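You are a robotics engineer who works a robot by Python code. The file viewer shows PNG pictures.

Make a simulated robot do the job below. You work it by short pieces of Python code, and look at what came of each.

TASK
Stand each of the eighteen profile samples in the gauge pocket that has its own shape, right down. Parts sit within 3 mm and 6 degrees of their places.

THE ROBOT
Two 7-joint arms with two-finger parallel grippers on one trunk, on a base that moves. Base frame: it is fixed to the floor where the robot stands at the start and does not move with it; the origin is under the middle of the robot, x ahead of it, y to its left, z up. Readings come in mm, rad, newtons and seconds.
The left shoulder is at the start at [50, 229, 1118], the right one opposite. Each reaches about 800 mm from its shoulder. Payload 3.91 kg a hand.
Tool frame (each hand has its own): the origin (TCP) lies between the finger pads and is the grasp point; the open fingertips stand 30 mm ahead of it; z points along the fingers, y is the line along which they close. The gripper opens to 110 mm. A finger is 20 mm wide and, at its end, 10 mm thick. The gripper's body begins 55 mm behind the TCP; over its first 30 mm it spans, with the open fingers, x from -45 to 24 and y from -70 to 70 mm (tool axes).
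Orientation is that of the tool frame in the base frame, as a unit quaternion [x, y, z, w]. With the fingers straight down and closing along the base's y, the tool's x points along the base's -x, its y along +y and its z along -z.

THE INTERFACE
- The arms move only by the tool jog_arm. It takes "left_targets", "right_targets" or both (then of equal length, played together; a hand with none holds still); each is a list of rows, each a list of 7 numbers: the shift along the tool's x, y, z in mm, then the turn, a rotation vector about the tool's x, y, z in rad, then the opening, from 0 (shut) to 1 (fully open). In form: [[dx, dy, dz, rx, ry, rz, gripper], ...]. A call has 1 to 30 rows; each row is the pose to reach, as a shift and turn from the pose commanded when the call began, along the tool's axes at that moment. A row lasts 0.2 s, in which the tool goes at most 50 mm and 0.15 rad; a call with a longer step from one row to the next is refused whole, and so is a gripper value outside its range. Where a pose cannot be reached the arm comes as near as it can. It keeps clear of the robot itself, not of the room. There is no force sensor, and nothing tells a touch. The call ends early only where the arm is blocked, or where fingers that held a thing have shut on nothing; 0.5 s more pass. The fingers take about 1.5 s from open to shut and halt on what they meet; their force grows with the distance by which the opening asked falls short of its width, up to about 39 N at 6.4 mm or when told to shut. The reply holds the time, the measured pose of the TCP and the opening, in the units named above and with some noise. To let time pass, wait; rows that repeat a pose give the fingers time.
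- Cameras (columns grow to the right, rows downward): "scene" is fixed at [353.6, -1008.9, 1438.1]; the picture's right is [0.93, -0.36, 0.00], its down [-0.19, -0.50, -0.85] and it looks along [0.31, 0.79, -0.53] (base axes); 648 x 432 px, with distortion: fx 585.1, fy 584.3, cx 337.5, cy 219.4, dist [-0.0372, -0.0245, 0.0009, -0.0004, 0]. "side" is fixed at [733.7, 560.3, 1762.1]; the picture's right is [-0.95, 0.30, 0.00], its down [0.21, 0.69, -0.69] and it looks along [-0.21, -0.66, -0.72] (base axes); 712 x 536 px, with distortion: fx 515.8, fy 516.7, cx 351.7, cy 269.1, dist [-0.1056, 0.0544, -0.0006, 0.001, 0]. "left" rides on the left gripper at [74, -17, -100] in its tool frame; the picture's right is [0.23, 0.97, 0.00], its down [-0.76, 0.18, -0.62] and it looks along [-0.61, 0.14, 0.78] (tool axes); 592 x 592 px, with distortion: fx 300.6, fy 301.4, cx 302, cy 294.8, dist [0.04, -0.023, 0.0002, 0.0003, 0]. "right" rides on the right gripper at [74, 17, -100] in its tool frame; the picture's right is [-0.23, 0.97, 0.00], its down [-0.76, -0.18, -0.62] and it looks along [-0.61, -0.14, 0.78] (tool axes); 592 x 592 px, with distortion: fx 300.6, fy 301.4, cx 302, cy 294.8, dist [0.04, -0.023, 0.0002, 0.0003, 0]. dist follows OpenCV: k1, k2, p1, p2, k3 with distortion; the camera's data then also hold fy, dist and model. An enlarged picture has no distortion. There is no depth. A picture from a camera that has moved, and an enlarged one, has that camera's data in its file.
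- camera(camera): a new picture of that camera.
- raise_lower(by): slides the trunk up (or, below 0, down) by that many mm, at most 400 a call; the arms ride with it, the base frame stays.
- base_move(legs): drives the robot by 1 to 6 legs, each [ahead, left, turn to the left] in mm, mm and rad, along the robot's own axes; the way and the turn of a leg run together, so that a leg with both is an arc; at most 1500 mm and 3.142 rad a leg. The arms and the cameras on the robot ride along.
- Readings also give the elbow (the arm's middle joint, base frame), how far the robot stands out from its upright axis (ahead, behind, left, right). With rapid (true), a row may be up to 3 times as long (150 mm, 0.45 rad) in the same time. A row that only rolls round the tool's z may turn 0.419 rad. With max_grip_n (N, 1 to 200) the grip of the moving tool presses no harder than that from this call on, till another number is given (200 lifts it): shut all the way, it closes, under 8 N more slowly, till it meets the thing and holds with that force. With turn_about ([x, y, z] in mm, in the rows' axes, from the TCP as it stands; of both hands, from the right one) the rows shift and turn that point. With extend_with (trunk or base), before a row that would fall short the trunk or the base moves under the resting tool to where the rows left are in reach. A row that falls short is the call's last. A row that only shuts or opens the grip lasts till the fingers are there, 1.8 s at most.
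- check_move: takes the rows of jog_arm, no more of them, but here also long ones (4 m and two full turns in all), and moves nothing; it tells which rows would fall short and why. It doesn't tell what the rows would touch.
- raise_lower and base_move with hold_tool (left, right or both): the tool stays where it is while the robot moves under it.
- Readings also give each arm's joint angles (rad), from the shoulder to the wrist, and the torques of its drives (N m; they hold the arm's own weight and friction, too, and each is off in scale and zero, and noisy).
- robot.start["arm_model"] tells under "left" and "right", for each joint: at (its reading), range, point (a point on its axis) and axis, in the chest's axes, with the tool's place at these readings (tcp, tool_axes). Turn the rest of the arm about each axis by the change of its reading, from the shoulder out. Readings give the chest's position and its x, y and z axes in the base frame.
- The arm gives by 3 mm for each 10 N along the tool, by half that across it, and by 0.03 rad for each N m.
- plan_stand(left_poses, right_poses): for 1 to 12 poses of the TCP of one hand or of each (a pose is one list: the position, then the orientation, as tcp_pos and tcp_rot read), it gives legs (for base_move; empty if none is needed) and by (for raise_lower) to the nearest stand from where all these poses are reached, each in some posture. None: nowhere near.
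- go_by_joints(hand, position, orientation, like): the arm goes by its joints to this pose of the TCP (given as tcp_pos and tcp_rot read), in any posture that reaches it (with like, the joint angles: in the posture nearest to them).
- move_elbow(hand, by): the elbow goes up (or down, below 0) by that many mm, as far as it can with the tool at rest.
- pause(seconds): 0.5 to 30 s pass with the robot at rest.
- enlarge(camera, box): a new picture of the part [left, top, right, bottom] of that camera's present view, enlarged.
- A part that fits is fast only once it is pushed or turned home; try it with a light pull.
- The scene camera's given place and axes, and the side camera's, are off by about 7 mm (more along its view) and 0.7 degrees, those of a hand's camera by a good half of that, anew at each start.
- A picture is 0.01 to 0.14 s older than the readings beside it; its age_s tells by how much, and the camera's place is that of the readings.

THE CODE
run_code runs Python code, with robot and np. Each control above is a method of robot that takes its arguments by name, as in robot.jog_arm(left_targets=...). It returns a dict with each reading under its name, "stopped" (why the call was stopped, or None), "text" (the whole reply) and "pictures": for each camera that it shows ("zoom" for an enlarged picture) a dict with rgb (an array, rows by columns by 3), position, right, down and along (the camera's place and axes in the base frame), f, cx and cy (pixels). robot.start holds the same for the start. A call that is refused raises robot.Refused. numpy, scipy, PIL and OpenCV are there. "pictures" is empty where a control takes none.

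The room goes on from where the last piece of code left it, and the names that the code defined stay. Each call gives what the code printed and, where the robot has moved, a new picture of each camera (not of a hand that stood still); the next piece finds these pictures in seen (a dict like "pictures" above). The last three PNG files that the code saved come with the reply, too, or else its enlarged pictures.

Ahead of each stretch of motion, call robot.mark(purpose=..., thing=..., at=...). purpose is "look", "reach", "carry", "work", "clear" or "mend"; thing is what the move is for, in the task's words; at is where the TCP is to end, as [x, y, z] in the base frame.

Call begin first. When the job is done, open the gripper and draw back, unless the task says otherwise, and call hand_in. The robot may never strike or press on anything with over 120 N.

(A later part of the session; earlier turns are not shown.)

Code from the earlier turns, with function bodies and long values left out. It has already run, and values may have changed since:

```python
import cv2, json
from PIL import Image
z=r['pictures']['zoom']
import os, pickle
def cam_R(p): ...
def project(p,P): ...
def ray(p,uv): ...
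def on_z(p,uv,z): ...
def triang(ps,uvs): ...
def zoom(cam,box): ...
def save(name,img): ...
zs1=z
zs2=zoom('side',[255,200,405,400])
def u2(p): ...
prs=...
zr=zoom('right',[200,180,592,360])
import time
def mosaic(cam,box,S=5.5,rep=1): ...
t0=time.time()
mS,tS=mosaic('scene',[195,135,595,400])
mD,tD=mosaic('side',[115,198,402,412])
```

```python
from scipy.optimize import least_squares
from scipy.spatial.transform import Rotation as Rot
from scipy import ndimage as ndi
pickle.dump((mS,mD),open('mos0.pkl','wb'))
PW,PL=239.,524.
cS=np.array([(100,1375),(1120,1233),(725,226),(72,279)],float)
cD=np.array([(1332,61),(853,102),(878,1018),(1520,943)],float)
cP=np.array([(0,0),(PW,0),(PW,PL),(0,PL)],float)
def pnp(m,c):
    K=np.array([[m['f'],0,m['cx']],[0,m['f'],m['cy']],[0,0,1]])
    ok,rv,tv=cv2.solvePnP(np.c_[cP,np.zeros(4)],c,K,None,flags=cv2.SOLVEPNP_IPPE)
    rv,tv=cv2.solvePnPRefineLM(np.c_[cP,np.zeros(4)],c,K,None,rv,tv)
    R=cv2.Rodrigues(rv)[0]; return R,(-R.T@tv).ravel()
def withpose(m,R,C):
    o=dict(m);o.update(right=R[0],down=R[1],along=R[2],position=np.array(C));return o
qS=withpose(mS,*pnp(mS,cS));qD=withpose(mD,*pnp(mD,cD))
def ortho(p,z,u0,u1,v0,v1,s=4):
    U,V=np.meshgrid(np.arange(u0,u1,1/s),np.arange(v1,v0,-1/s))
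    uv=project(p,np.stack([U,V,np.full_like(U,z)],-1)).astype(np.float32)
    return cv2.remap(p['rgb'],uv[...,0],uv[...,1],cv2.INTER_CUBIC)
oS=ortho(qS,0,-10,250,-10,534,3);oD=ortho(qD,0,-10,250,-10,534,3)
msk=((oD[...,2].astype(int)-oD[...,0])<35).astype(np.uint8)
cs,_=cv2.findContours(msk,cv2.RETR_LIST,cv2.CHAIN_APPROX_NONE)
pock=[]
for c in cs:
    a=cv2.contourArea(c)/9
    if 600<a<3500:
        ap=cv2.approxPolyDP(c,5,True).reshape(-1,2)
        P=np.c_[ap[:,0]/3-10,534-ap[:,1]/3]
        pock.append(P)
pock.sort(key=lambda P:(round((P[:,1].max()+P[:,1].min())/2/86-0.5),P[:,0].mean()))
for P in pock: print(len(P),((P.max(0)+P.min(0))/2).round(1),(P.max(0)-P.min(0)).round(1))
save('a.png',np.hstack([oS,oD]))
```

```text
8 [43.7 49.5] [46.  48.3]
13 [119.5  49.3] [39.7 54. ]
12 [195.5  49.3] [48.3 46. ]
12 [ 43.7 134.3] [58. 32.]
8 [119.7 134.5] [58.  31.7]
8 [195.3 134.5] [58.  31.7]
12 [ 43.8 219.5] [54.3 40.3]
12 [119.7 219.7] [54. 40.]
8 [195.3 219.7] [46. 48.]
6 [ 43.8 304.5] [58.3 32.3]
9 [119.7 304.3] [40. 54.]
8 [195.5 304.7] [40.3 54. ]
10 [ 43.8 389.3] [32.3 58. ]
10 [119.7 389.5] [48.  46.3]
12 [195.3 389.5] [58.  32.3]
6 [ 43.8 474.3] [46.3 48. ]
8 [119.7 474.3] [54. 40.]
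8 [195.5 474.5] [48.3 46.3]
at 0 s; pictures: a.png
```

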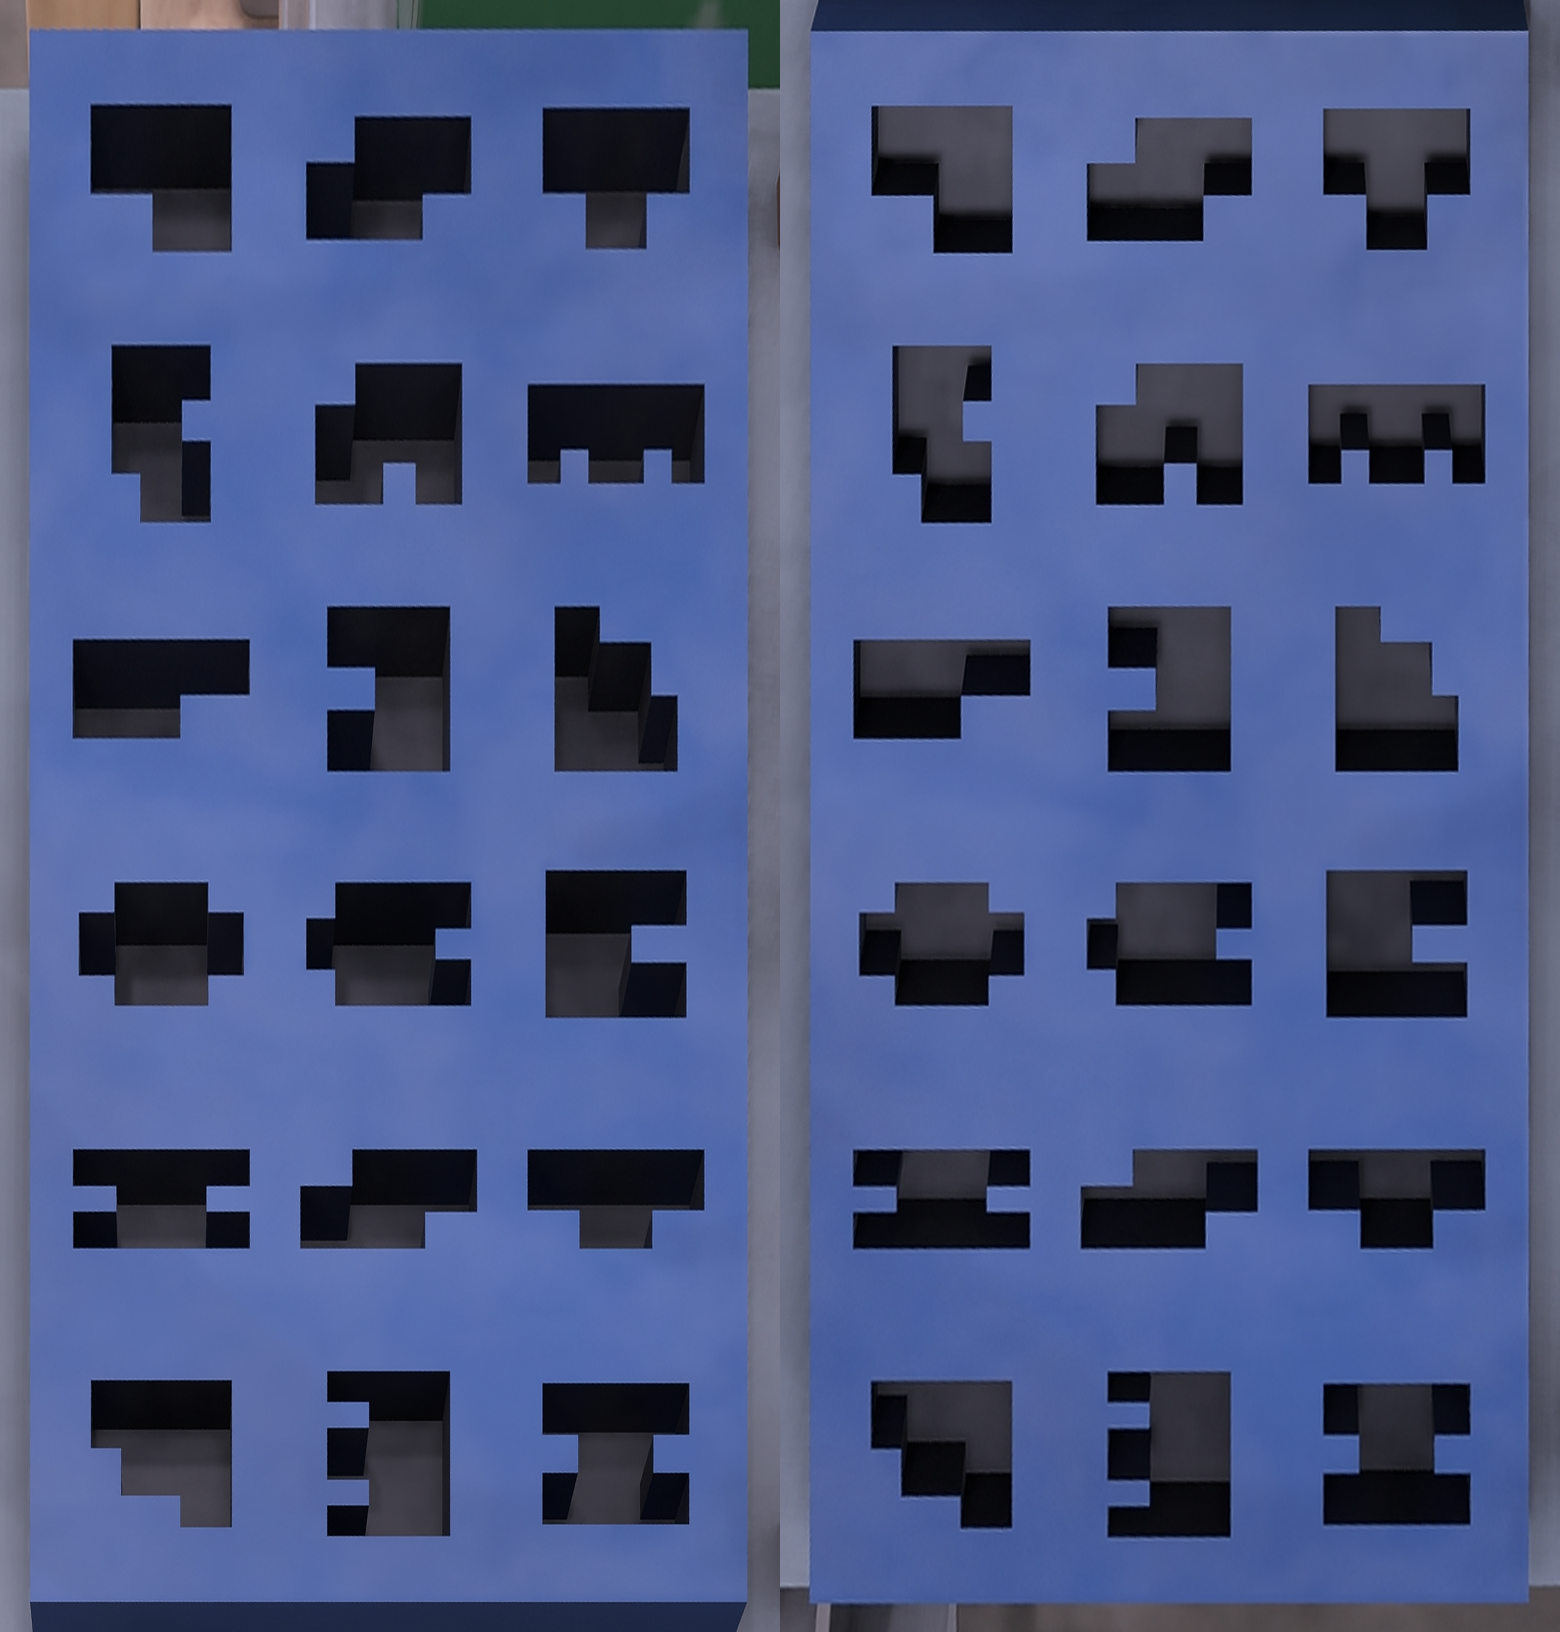

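```python
def R2(t): c,s=np.cos(t),np.sin(t); return np.array([[c,-s],[s,c]])
def area(P): return 0.5*np.sum(P[:,0]*np.roll(P[:,1],-1)-P[:,1]*np.roll(P[:,0],-1))
def to_rect(P):
    # returns coords c: edge i horizontal (y=c[i]) for even i, vertical (x=c[i]) for odd i; CCW
    if area(P)<0: P=P[::-1]
    E=[]
    for i in range(len(P)):
        a,b=P[i],P[(i+1)%len(P)];d=b-a;h=abs(d[0])>abs(d[1]);L=np.hypot(*d)
        if L<2.5: continue
        c=(a[1]+b[1])/2 if h else (a[0]+b[0])/2
        if E and E[-1][0]==h: E[-1]=(h,(E[-1][1]*E[-1][2]+c*L)/(E[-1][2]+L),E[-1][2]+L)
        else: E.append((h,c,L))
    if E[0][0]==E[-1][0]: E.pop()
    if not E[0][0]: E=E[1:]+E[:1]
    return np.array([e[1] for e in E])
def verts(c):
    n=len(c);V=np.zeros((n,2))
    for i in range(n):   # vertex i starts edge i
        V[i]=(c[i-1],c[i]) if i%2==0 else (c[i],c[i-1])
    return V
def lin(p):
    if '_lin' not in p: p['_lin']=p['rgb'].astype(np.float32)
    return p['_lin']
def edge_meas(p,A,B,w=4,step=3,marg=3,minc=8):
    a,b=project(p,np.array([A,B]));L=np.linalg.norm(b-a)
    if L<2*marg+1: return np.zeros((0,2)),np.zeros(0)
    t=(b-a)/L;n=np.array([-t[1],t[0]])
    k=max(1,int((L-2*marg)/step))
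    ss=marg+(np.arange(k)+0.5)*(L-2*marg)/k
    ds=np.arange(-w-1,w+1.01,0.25); sub=np.linspace(-step/2,step/2,3)
    pts=a+(ss[:,None,None,None]+sub[None,:,None,None])*t+ds[None,None,:,None]*n
    H,W=p['rgb'].shape[:2]
    ins=((pts[...,0]>1)&(pts[...,0]<W-2)&(pts[...,1]>1)&(pts[...,1]<H-2)).all((1,2))
    pp=pts.reshape(-1,len(ds),2).astype(np.float32)
    I=cv2.remap(lin(p),pp[...,0],pp[...,1],cv2.INTER_CUBIC).reshape(k,3,len(ds),3).mean(1)
    G=np.linalg.norm(I[:,8:]-I[:,:-8],axis=2);dd=ds[4:-4]
    out=[];cc=[]
    for i in range(k):
        j=G[i].argmax()
        if not ins[i] or j==0 or j==len(dd)-1 or G[i,j]<minc: continue
        lo,hi=max(0,j-5),min(len(dd),j+6);g=np.maximum(G[i,lo:hi]-0.6*G[i,j],0)
        d=(g*dd[lo:hi]).sum()/g.sum()
        out.append(a+ss[i]*t+d*n);cc.append(G[i,j])
    return np.array(out).reshape(-1,2),np.array(cc)
pc=[to_rect(P) for P in pock]
print([len(c) for c in pc])
SD={1:[(325,87),(363,84),(365,106),(394,104),(387,143),(287,152),(290,117),(323,112)],
2:[(553,82),(583,85),(575,101),(604,107),(612,91),(643,96),(603,158),(572,153),(581,138),(553,133),(544,149),(514,144)],
3:[(677,90),(693,88),(696,102),(722,98),(719,84),(753,78),(756,92),(781,88),(778,73),(796,71),(802,111),(682,130)],
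4:[(211,239),(240,229),(237,213),(311,194),(330,252),(299,261),(293,243),(266,251),(271,271),(222,284)],
5:[(411,221),(539,197),(541,211),(509,217),(513,230),(544,224),(547,239),(417,266),(415,250),(446,244),(444,230),(413,236)],
6:[(664,212),(692,214),(685,231),(718,236),(707,262),(724,265),(708,300),(624,290)],
7:[(256,347),(297,339),(295,320),(388,303),(390,331),(352,338),(354,357),(258,377)],
8:[(644,409),(772,393),(777,455),(731,461),(729,438),(693,443),(694,467),(648,474)],
9:[(373,410),(404,419),(388,437),(428,450),(408,475),(422,481),(396,516),(306,485)],
10:[(145,428),(195,433),(179,461),(212,466),(172,531),(120,524),(137,495),(104,490)],
11:[(723,539),(743,559),(706,584),(724,604),(762,580),(784,602),(691,663),(626,597)],
12:[(442,584),(458,613),(509,593),(532,637),(424,686),(383,607)],
13:[(181,599),(319,611),(304,643),(246,638),(232,666),(150,658)],
14:[(197,775),(252,833),(124,920),(71,857),(88,846),(109,867),(134,849),(116,828),(153,805),(172,825),(197,807),(179,786)],
15:[(350,823),(401,812),(409,833),(436,825),(455,888),(426,895),(432,921),(380,936),(373,914),(347,921),(330,862),(355,853)],
16:[(552,767),(668,760),(667,786),(692,785),(688,816),(661,818),(660,845),(541,852),(545,822),(577,820),(580,794),(549,795)],
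17:[(655,905),(701,900),(702,921),(744,917),(744,895),(814,886),(816,936),(772,941),(772,963),(654,978)],
18:[(133,969),(196,961),(195,988),(245,981),(241,1025),(73,1055),(77,1012),(128,1003)]}
for a,b in [((1151,972),(802,111)),((1358,926),(682,130)),((1883,893),(387,143)),((1291,290),(424,686)),((997,311),(691,663)),((1430,81),(73,1055)),((925,124),(654,978)),((1187,533),(644,409)),((1134,1148),(821,203)),((1010,717),(0,0))][:-1]:
    X,res=triang([qS,qD],[a,b]);print(X.round(1),np.round(res,2))
```

```text
[8, 12, 12, 12, 8, 8, 12, 12, 8, 6, 8, 8, 10, 10, 12, 6, 8, 8]
[259.1  48.6  37. ] [0.58 0.58]
[315.1  55.4  37.5] [0.56 0.56]
[452.5  44.8  36.3] [0.41 0.41]
[406.5 375.8  37.1] [0.03 0.03]
[304.2 378.3  37.3] [0.28 0.28]
[513.1 525.1  37.3] [0.09 0.09]
[313.6 520.8  37.5] [0.08 0.08]
[326.7 236.9  37.3] [0.29 0.29]
[258.4  48.4 -21.6] [0. 0.]
at 0 s; pictures: none, as the robot has not moved
```

```python
ZT=37.3
def init_sample(uv):
    P=on_z(qD,uv,ZT)[:,:2]
    d=np.roll(P,-1,0)-P;L=np.hypot(*d.T);th=np.angle((L**2*np.exp(4j*np.arctan2(d[:,1],d[:,0]))).sum())/4
    Q=P@R2(th);ctr=(Q.max(0)+Q.min(0))/2
    return dict(xy=R2(th)@ctr,th=th,c=to_rect(Q-ctr))
smp={k:init_sample(v) for k,v in SD.items()}
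print([len(s['c'])==len(SD[k]) for k,s in smp.items()])
plate_c=np.array([0,PW,PL,0.])
def sverts(s): return verts(s['c'])@R2(s['th']).T+s['xy']
def z3(V,z): return np.c_[V,np.full(len(V),z)]
def meas_poly(p,V3,w,**kw):
    E=[];U=[];C=[]
    for i in range(len(V3)):
        u,c=edge_meas(p,V3[i],V3[(i+1)%len(V3)],w=w,**kw)
        E+= [i]*len(u);U.append(u);C.append(c)
    return np.array(E,int),np.vstack(U),np.concatenate(C)
def res_poly(p,V3,m):
    E,U,C=m;uv=project(p,V3);a=uv[E];b=np.roll(uv,-1,0)[E];t=b-a;t/=np.linalg.norm(t,axis=1,keepdims=True)
    return (U-a)[:,0]*-t[:,1]+(U-a)[:,1]*t[:,0]
def pert(p,x): return withpose(p,cam_R(p)@Rot.from_rotvec(x[:3]).as_matrix().T,p['position']+x[3:6])
for it,w in enumerate([4,3,2.5]):
    polys=lambda pcs,plc,sm,zt:[z3(verts(c),0) for c in pcs]+[z3(verts(plc),0)]+[z3(sverts(s),zt) for s in sm.values()]
    M=[[meas_poly(p,V,w) for V in polys(pc,plate_c,smp,ZT)] for p in (qS,qD)]
    def unpack(x):
        cams=[pert(qS,x[:6]*[1e-3,1e-3,1e-3,1,1,1]),pert(qD,x[6:12]*[1e-3,1e-3,1e-3,1,1,1])];i=14
        plc=plate_c+[0,x[12],0,0];zt=ZT+x[13];pcs=[]
        for c in pc: pcs.append(c+x[i:i+len(c)]);i+=len(c)
        sm={}
        for k,s in smp.items():
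            n=len(s['c']);sm[k]=dict(xy=s['xy'],th=s['th']+x[i]*0.02,c=s['c']+x[i+1:i+1+n]);i+=n+1
        return cams,pcs,plc,sm,zt
    def f(x):
        cams,pcs,plc,sm,zt=unpack(x);Vs=polys(pcs,plc,sm,zt)
        return np.concatenate([res_poly(p,V,m) for p,Mp in zip(cams,M) for V,m in zip(Vs,Mp)])
    n=14+sum(len(c) for c in pc)+sum(len(s['c'])+1 for s in smp.values())
    t0=time.time()
    sol=least_squares(f,np.zeros(n),loss='soft_l1',f_scale=0.3,max_nfev=12)
    (qS,qD),pc,plate_c,smp,ZT=unpack(sol.x)
    print(it,len(sol.fun),np.sqrt(np.mean(sol.fun**2)),np.median(abs(sol.fun)),plate_c,ZT,time.time()-t0)
print(qS['position'],qD['position'],np.linalg.norm(qS['position']-qD['position']),np.linalg.norm(mS['position']-mD['position']))
for i,c in enumerate(pc):
    V=verts(c);print(i,((V.max(0)+V.min(0))/2).round(2),(V.max(0)-V.min(0)).round(2))
for k,s in smp.items():
    V=verts(s['c']);print(k,s['xy'].round(1),round(np.degrees(s['th']),1),(V.max(0)-V.min(0)).round(2))
```

```text
[True, True, True, True, True, True, True, True, True, True, True, True, True, True, True, True, True, True]
0 12196 0.2880664348305671 0.11534729960319501 [  0.         239.35224271 524.           0.        ] 37.406087491745126 14.214392900466919
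1 12509 0.20812772203942553 0.0723674480906753 [  0.         240.01524643 524.           0.        ] 37.58742097210683 12.701824188232422
2 12516 0.19125300321953878 0.0737719915831836 [  0.         240.02028289 524.           0.        ] 37.588606389424314 8.752370595932007
[  45.0878733  -528.09799976  562.59624048] [ 147.70049182 1083.42695277  893.75405818] 1648.3954386977596 1646.7667260422768
0 [43.96 49.49] [47.12 49.08]
1 [119.97  49.51] [41.12 55.04]
2 [195.99  49.49] [49.11 47.11]
3 [ 43.97 134.52] [59.07 33.02]
4 [119.99 134.5 ] [59.09 33.05]
5 [196.   134.47] [59.08 33.05]
6 [ 43.97 219.5 ] [55.05 41.08]
7 [119.99 219.5 ] [55.1  41.06]
8 [196.  219.5] [47.11 49.06]
9 [ 43.96 304.5 ] [59.07 32.99]
10 [120.01 304.49] [41.1  54.99]
11 [195.99 304.48] [41.09 54.99]
12 [ 43.97 389.47] [33.06 59.05]
13 [119.99 389.47] [49.11 47.06]
14 [196.   389.48] [59.1  33.06]
15 [ 43.97 474.49] [47.1  49.08]
16 [119.98 474.49] [55.1  41.05]
17 [195.98 474.5 ] [49.1  47.08]
1 [475.9  22.9] 2.4 [47.51 45.45]
2 [364.2  40.2] -21.4 [45.24 47.47]
3 [289.1  36.3] 8.1 [57.34 31.4 ]
4 [499.6 105.1] 16.6 [47.77 45.42]
5 [405.2 113.1] 10.3 [57.59 31.55]
6 [311.9 142. ] -18.1 [39.66 53.66]
7 [467.1 175.1] 9.0 [57.55 31.56]
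8 [298.9 254.3] 3.6 [53.47 39.54]
9 [433.5 252.9] -30.7 [45.46 47.65]
10 [525.9 249.7] -17.4 [39.53 53.66]
11 [298.5 346.5] 33.9 [45.48 47.45]
12 [395.9 345.4] 25.3 [45.56 47.59]
13 [482.8 339.8] -14.6 [57.64 31.72]
14 [496.1 439. ] 38.5 [53.56 39.53]
15 [410.6 461.9] 17.7 [39.53 53.48]
16 [329.3 443. ] -3.2 [53.21 39.52]
17 [285.3 504.7] 1.3 [57.42 31.52]
18 [486.  507.3] 4.9 [57.54 31.55]
at 0 s; pictures: none, as the robot has not moved
```

```python
pk=[]
for i,c in enumerate(pc):
    V=verts(c);ctr=(V.max(0)+V.min(0))/2;pk.append(dict(xy=ctr,V=V-ctr))
for k,s in smp.items():
    V=verts(s['c']);ctr=(V.max(0)+V.min(0))/2;s['xy']=s['xy']+R2(s['th'])@ctr;s['c']=to_rect(V-ctr);s['V']=verts(s['c'])
def cmpoly(A,B):
    if len(A)!=len(B): return 99
    return min(np.abs(np.roll(A,j,0)-B).max() for j in range(len(A)))
for k,s in smp.items():
    r=[]
    for i,p in enumerate(pk):
        for q in range(4):
            for mir in (0,1):
                V=s['V'] if not mir else (s['V']*[-1,1])[::-1]
                r.append((round(cmpoly(V@R2(q*np.pi/2).T,p['V']),2),i,q,mir))
    r.sort();print(k,[tuple(map(float,x)) for x in r[:5] if x[0]<9])
    g=[x for x in r if x[3]==0 and x[0]<1.6]
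    s['pk']=g[0][1] if g else None;s['qs']=[x[2] for x in g]
print(sorted(s['pk'] for s in smp.values() if s['pk'] is not None))
def wrap(a): return (a+np.pi)%(2*np.pi)-np.pi
for k,s in smp.items(): print(k,s['pk'],[round(np.degrees(wrap(q*np.pi/2-s['th']))) for q in s['qs']])
o=ortho(qD,ZT,240,580,-20,550,2.5).copy();o2=ortho(qD,0,-10,240,-20,550,2.5).copy();o=np.hstack([o2,o]).copy()
def px(P): return np.c_[(P[:,0]+10)*2.5,(550-P[:,1])*2.5]
for k,s in smp.items():
    cv2.polylines(o,[(px(sverts(s))*16).astype(np.int32)],True,(0,255,0),1,cv2.LINE_AA,4)
    cv2.putText(o,str(k),tuple((px(s['xy'][None])[0]+[-10,8]).astype(int).tolist()),0,0.8,(255,255,255),2)
    if s['pk'] is not None: cv2.putText(o,str(k),tuple((px(pk[s['pk']]['xy'][None])[0]+[-10,8]).astype(int).tolist()),0,0.8,(255,255,0),2)
save('a.png',o)
```

```text
1 [(0.87, 17.0, 0.0, 0.0), (0.88, 17.0, 0.0, 1.0), (6.2, 5.0, 0.0, 0.0), (6.2, 5.0, 0.0, 1.0)]
2 [(0.93, 2.0, 1.0, 0.0), (0.93, 2.0, 1.0, 1.0), (0.93, 2.0, 3.0, 0.0), (0.93, 2.0, 3.0, 1.0), (6.11, 3.0, 1.0, 0.0)]
3 [(0.9, 14.0, 0.0, 0.0), (0.9, 14.0, 0.0, 1.0), (4.92, 1.0, 3.0, 0.0), (4.94, 1.0, 3.0, 1.0)]
4 [(0.87, 13.0, 2.0, 0.0), (6.18, 12.0, 3.0, 0.0)]
5 [(0.78, 3.0, 2.0, 1.0), (0.79, 3.0, 0.0, 1.0), (0.8, 3.0, 0.0, 0.0), (0.8, 3.0, 2.0, 0.0), (7.78, 2.0, 0.0, 0.0)]
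6 [(1.15, 11.0, 2.0, 0.0), (3.73, 0.0, 0.0, 0.0), (4.71, 0.0, 3.0, 1.0), (7.66, 11.0, 1.0, 1.0)]
7 [(0.86, 4.0, 0.0, 0.0), (0.87, 4.0, 2.0, 0.0), (4.75, 16.0, 0.0, 0.0), (4.75, 16.0, 2.0, 0.0)]
8 [(0.8, 10.0, 1.0, 1.0), (0.81, 10.0, 1.0, 0.0), (3.79, 8.0, 3.0, 0.0), (3.79, 8.0, 3.0, 1.0)]
9 [(0.91, 0.0, 0.0, 0.0), (3.67, 11.0, 2.0, 0.0), (4.97, 11.0, 1.0, 1.0), (5.3, 0.0, 3.0, 1.0)]
10 [(0.88, 16.0, 1.0, 0.0), (0.89, 16.0, 3.0, 0.0), (3.24, 4.0, 1.0, 0.0), (3.24, 4.0, 3.0, 0.0), (7.79, 16.0, 0.0, 1.0)]
11 [(0.84, 8.0, 2.0, 0.0), (0.85, 8.0, 0.0, 1.0), (3.77, 10.0, 0.0, 0.0), (3.77, 10.0, 2.0, 1.0)]
12 [(0.77, 15.0, 0.0, 0.0), (3.23, 15.0, 3.0, 1.0), (6.29, 9.0, 1.0, 0.0), (7.3, 9.0, 0.0, 1.0)]
13 [(0.73, 9.0, 2.0, 0.0), (7.69, 15.0, 1.0, 0.0), (8.68, 15.0, 2.0, 1.0)]
14 [(0.82, 1.0, 3.0, 0.0), (0.83, 1.0, 3.0, 1.0), (3.24, 14.0, 0.0, 0.0), (3.24, 14.0, 0.0, 1.0)]
15 [(0.9, 6.0, 1.0, 0.0), (0.93, 6.0, 3.0, 1.0), (0.97, 6.0, 1.0, 1.0), (0.99, 6.0, 3.0, 0.0), (7.76, 6.0, 0.0, 0.0)]
16 [(0.99, 7.0, 2.0, 1.0), (1.01, 7.0, 0.0, 0.0)]
17 [(1.16, 12.0, 1.0, 0.0), (7.85, 13.0, 0.0, 0.0)]
18 [(0.84, 5.0, 0.0, 1.0), (0.87, 5.0, 0.0, 0.0), (7.77, 17.0, 0.0, 0.0), (7.77, 17.0, 0.0, 1.0)]
[0, 1, 2, 3, 4, 5, 6, 7, 8, 9, 10, 11, 12, 13, 14, 15, 16, 17]
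1 17 [-2]
2 2 [111, -69]
3 14 [-8]
4 13 [163]
5 3 [-10, 170]
6 11 [-162]
7 4 [-9, 171]
8 10 [86]
9 0 [31]
10 16 [107, -73]
11 8 [146]
12 15 [-25]
13 9 [-165]
14 1 [-128]
15 6 [72, -108]
16 7 [3]
17 12 [89]
18 5 [-5]
at 0 s; pictures: a.png
```

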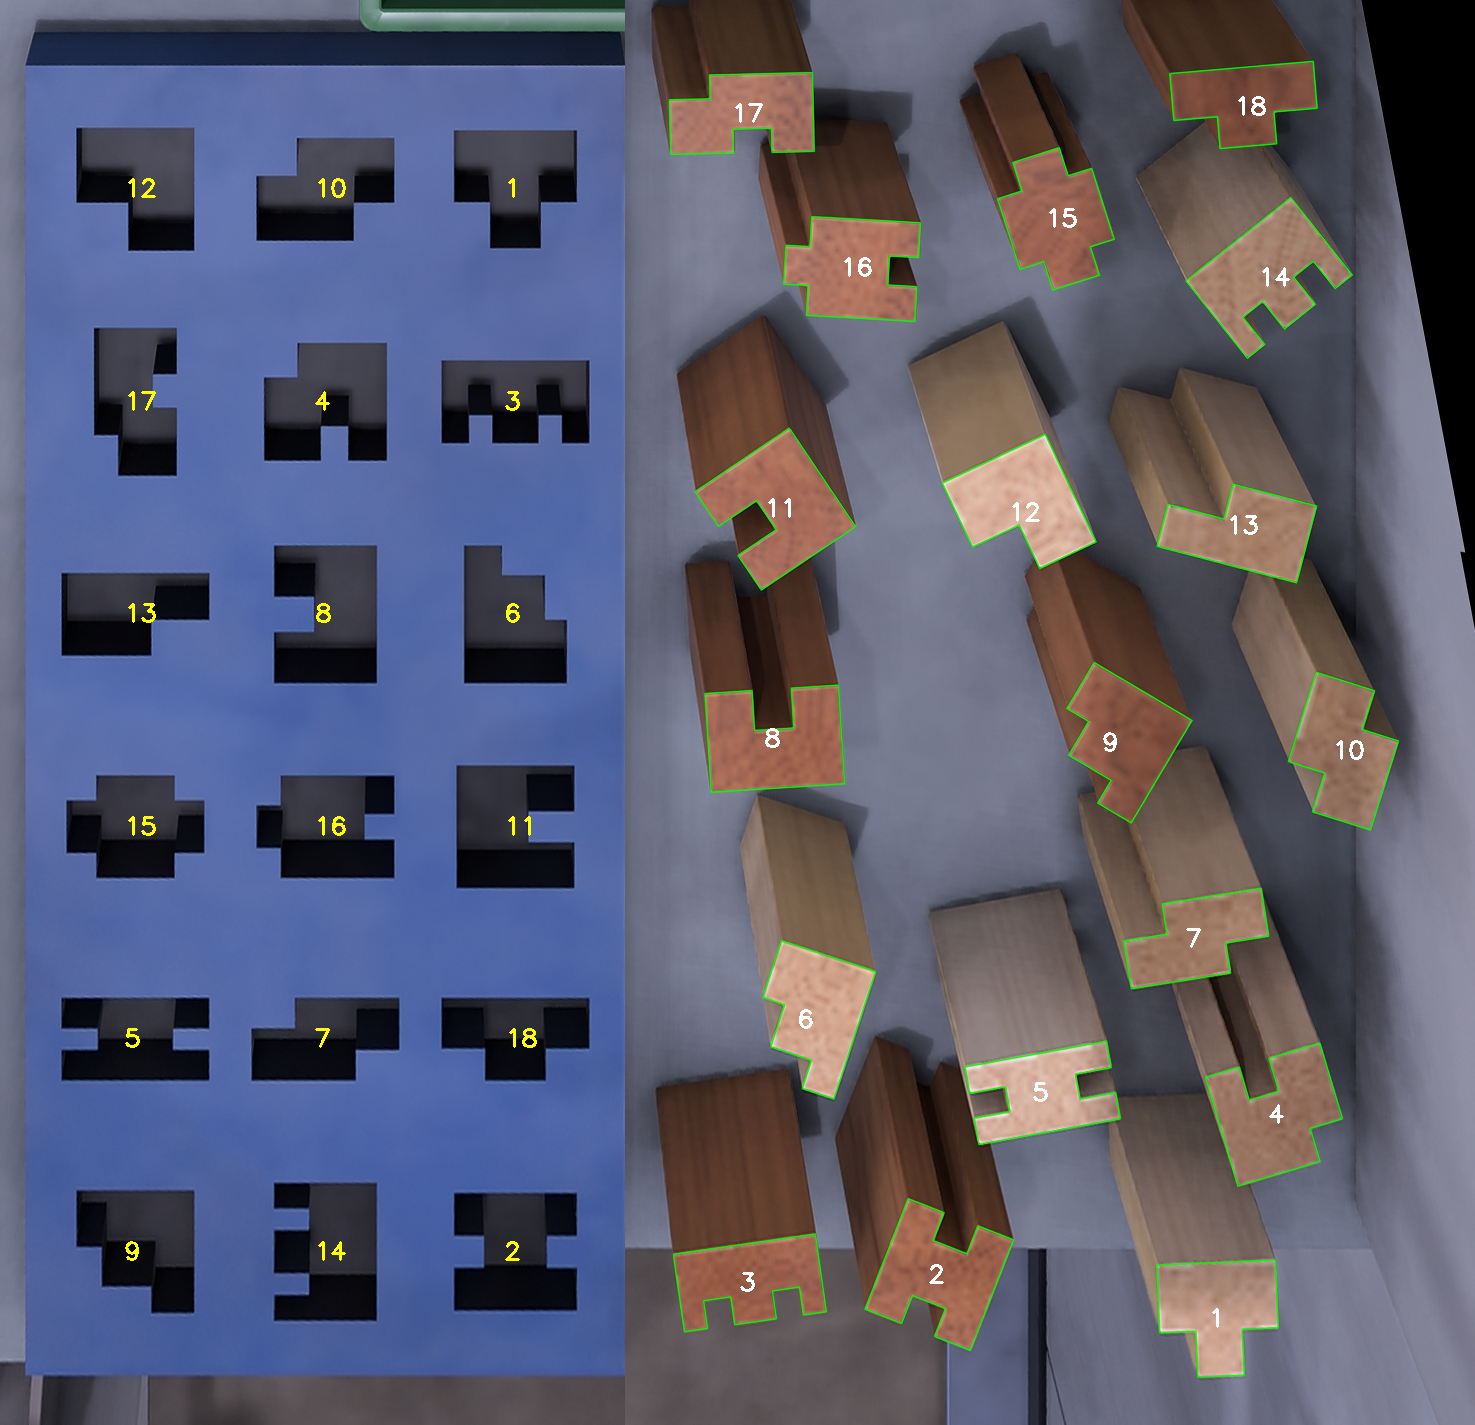

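```python
def T_of(x):  # plate->base: x,y,z,yaw
    R=Rot.from_euler('z',x[3]).as_matrix();return R,np.array(x[:3])
def f(x):
    R,t=T_of(x);r=[]
    for q,m in((qS,mS),(qD,mD)):
        r+=list((R@q['position']+t-m['position'])/5)
        r+=list(Rot.from_matrix((cam_R(q)@R.T).T@cam_R(m)).as_rotvec()/0.007)
    return np.array(r)
sol=least_squares(f,[396,-478,877,-0.17]);PB=sol.x;print(PB,np.degrees(PB[3]),sol.fun.round(2))
def p2b(P): R,t=T_of(PB);return np.asarray(P,float)@R.T+t
def b2p(P): R,t=T_of(PB);return (np.asarray(P,float)-t)@R
def fix(p,cam): q=qS if cam=='scene' else qD; o=withpose(p,cam_R(q),q['position']);o.pop('_lin',None);return o
z1=fix(zoom('side',[380,130,712,536]),'side');z2=fix(zoom('side',[0,110,420,536]),'side');z3_=fix(zoom('scene',[200,0,648,432]),'scene')
for n,z_ in zip('abc',(z1,z2,z3_)): save(n+'.png',cv2.resize(z_['rgb'],None,fx=2,fy=2,interpolation=cv2.INTER_CUBIC))
```

```text
[ 4.01030635e+02 -4.81300227e+02  8.71924851e+02 -1.72483887e-01] -9.882598750793319 [ 0.24 -0.08 -0.72 -0.9  -1.89 -0.36 -0.24  0.08  0.72  0.29 -0.8  -0.21]
at 0 s; pictures: a.png, b.png, c.png
```

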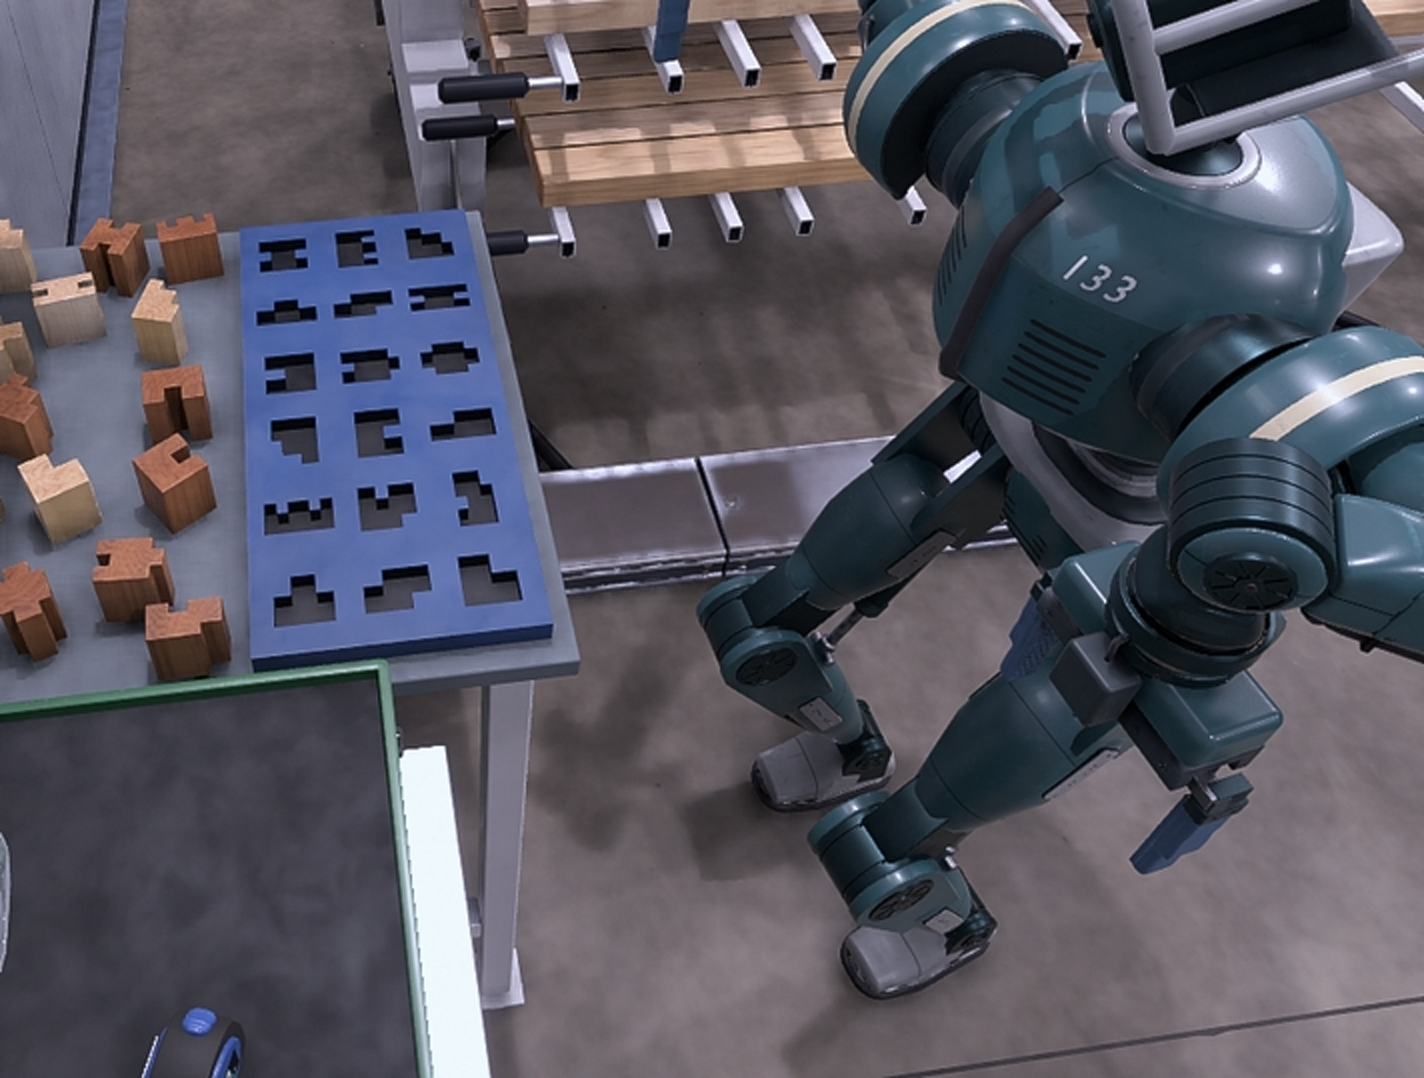

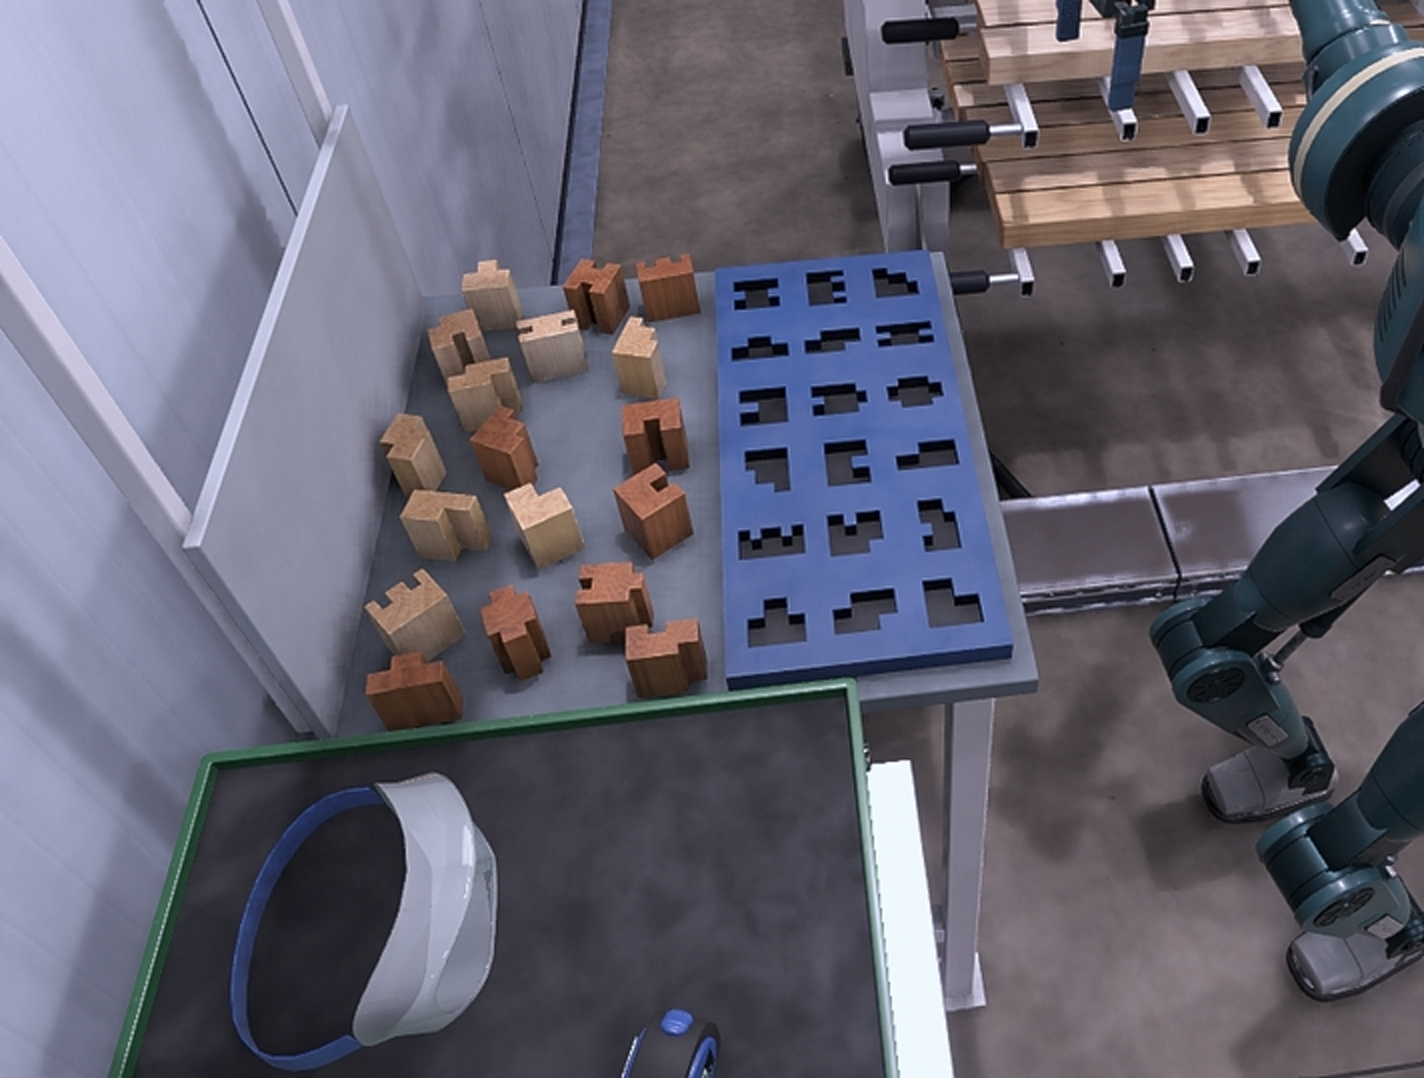

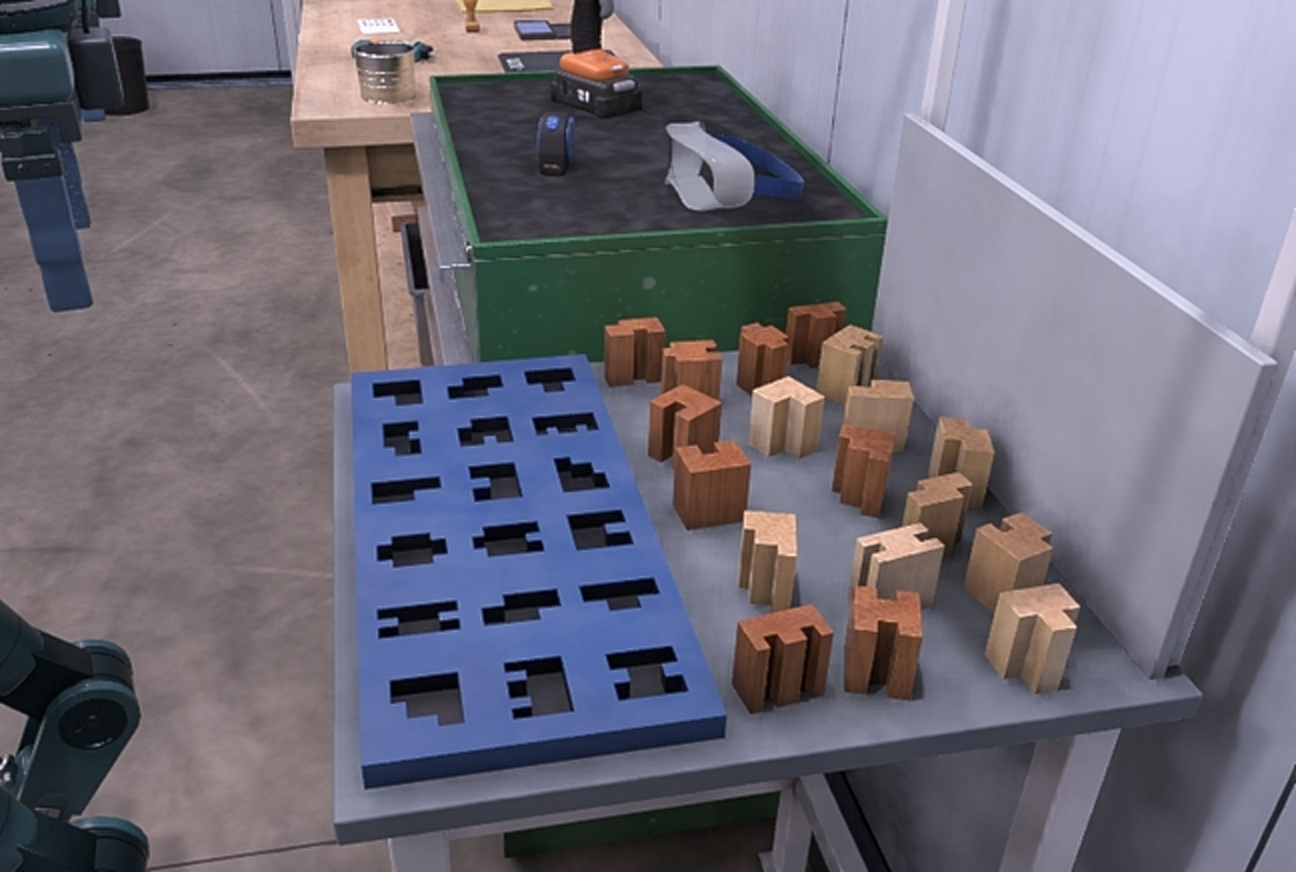

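```python
for nm,a,b in [('panel top far',(904,114),(200,548)),('panel top near',(1260,365),(349,105)),('cab corner',(474,246),(853,682)),('cab corner2',(884,218),(206,757)),('table corner',(336,383),(1036,680)),('table corner',(335,825),(943,252)),('goggles',(680,124),(490,850))]:
    X,res=triang([z3_,z2],[u2(a),u2(b)]);print(nm,X.round(1),np.round(res,2))
print('panel foot',on_z(z3_,u2((1152,678)),-22))
zf=-PB[2]
print('leg',on_z(z2,u2([(947,1008),(985,1003),(975,955)]),zf))
print('duct',on_z(z2,u2([(1030,612),(1180,598),(1420,570)]),zf),on_z(z2,u2([(1022,595),(1003,500)]),zf+50))
print('feet base',p2b(on_z(z1,u2([(752,780),(780,812),(893,780),(842,965),(880,998),(995,945)]),zf)))
# right hand cam
print('legs',b2p(on_z(zr,u2([(207,157),(262,155),(266,214),(585,132),(643,128),(580,194)]),0)))
print('duct',b2p(on_z(zr,u2([(136,0),(178,290)]),0)))
print('table',b2p(on_z(zr,u2([(27,425),(1158,363)]),850)))
print('plate',b2p(on_z(zr,u2([(68,478),(1127,421),(146,803)]),872)))
X,res=triang([z3_,z1],[u2((90,668)),u2((735,615))]);print('knee R',p2b(X),res)
z4=fix(zoom('side',[300,0,712,300]),'side');z5=fix(zoom('scene',[0,0,330,432]),'scene')
for n,z_ in zip('ab',(z4,z5)): save(n+'.png',cv2.resize(z_['rgb'],None,fx=2,fy=2,interpolation=cv2.INTER_CUBIC))
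save('c.png',cv2.resize(robot.start['pictures']['right']['rgb'],None,fx=2,fy=2,interpolation=cv2.INTER_CUBIC))
```

```text
panel top far [558.2 527.2 236.5] [0.25 0.25]
panel top near [557.5  -2.1 237.2] [0.16 0.16]
cab corner [136.9 600.6  96.5] [1. 1.]
cab corner2 [590.  601.5  99.1] [0.67 0.67]
table corner [-16.8 547.1 -22.2] [0.59 0.59]
table corner [-19.2 -22.6 -23.8] [0.29 0.29]
goggles [375.5 728.1 171.9] [10.15 10.15]
panel foot [[ 5.62270440e+02 -5.24721952e-02 -2.20000000e+01]]
leg [[  47.27677383  526.43343114 -871.92485064]
 [  -4.27001298  526.89859851 -871.92485064]
 [  -0.99163354  463.30637274 -871.92485064]]
duct [[-183.63786187  -80.68785101 -871.92485064]
 [-442.77440342  -74.48766557 -871.92485064]
 [-871.71122967  -75.67993432 -871.92485064]] [[-167.49940603  -82.63061174 -821.92485064]
 [-171.96281091 -287.29420427 -821.92485064]]
feet base [[ 7.45252067e+01 -1.46387474e+02  0.00000000e+00]
 [ 5.84208345e+01 -9.09821889e+01  0.00000000e+00]
 [-1.18201164e+02 -8.55819029e+01 -2.27373675e-13]
 [ 7.76987285e+01  1.20796969e+02  0.00000000e+00]
 [ 5.14818528e+01  1.71638823e+02  0.00000000e+00]
 [-1.26075539e+02  1.58428739e+02  0.00000000e+00]]
legs [[-2.55657108e-01 -1.40825802e+01 -8.71924851e+02]
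 [ 1.37371006e+00  5.46993061e+01 -8.71924851e+02]
 [ 6.89636657e+01  5.38135352e+01 -8.71924851e+02]
 [-1.41506295e+00  4.53379796e+02 -8.71924851e+02]
 [-1.76691344e+00  5.23779313e+02 -8.71924851e+02]
 [ 6.79206593e+01  4.55855076e+02 -8.71924851e+02]]
duct [[-162.81734541  -74.91434003 -871.92485064]
 [ 156.65743012  -73.64359298 -871.92485064]]
table [[-20.12706761 -25.90280844 -21.92485064]
 [-21.28211011 534.71859639 -21.92485064]]
plate [[-2.31018926e-01 -4.41246890e+00  7.51493599e-02]
 [-2.04496306e+00  5.14472101e+02  7.51493599e-02]
 [ 2.37809343e+02 -4.85476040e+00  7.51493599e-02]]
knee R [221.92580622 -58.11029774 638.81400962] [np.float64(25.57531344346472), np.float64(25.575313443464676)]
at 0 s; pictures: a.png, b.png, c.png
```

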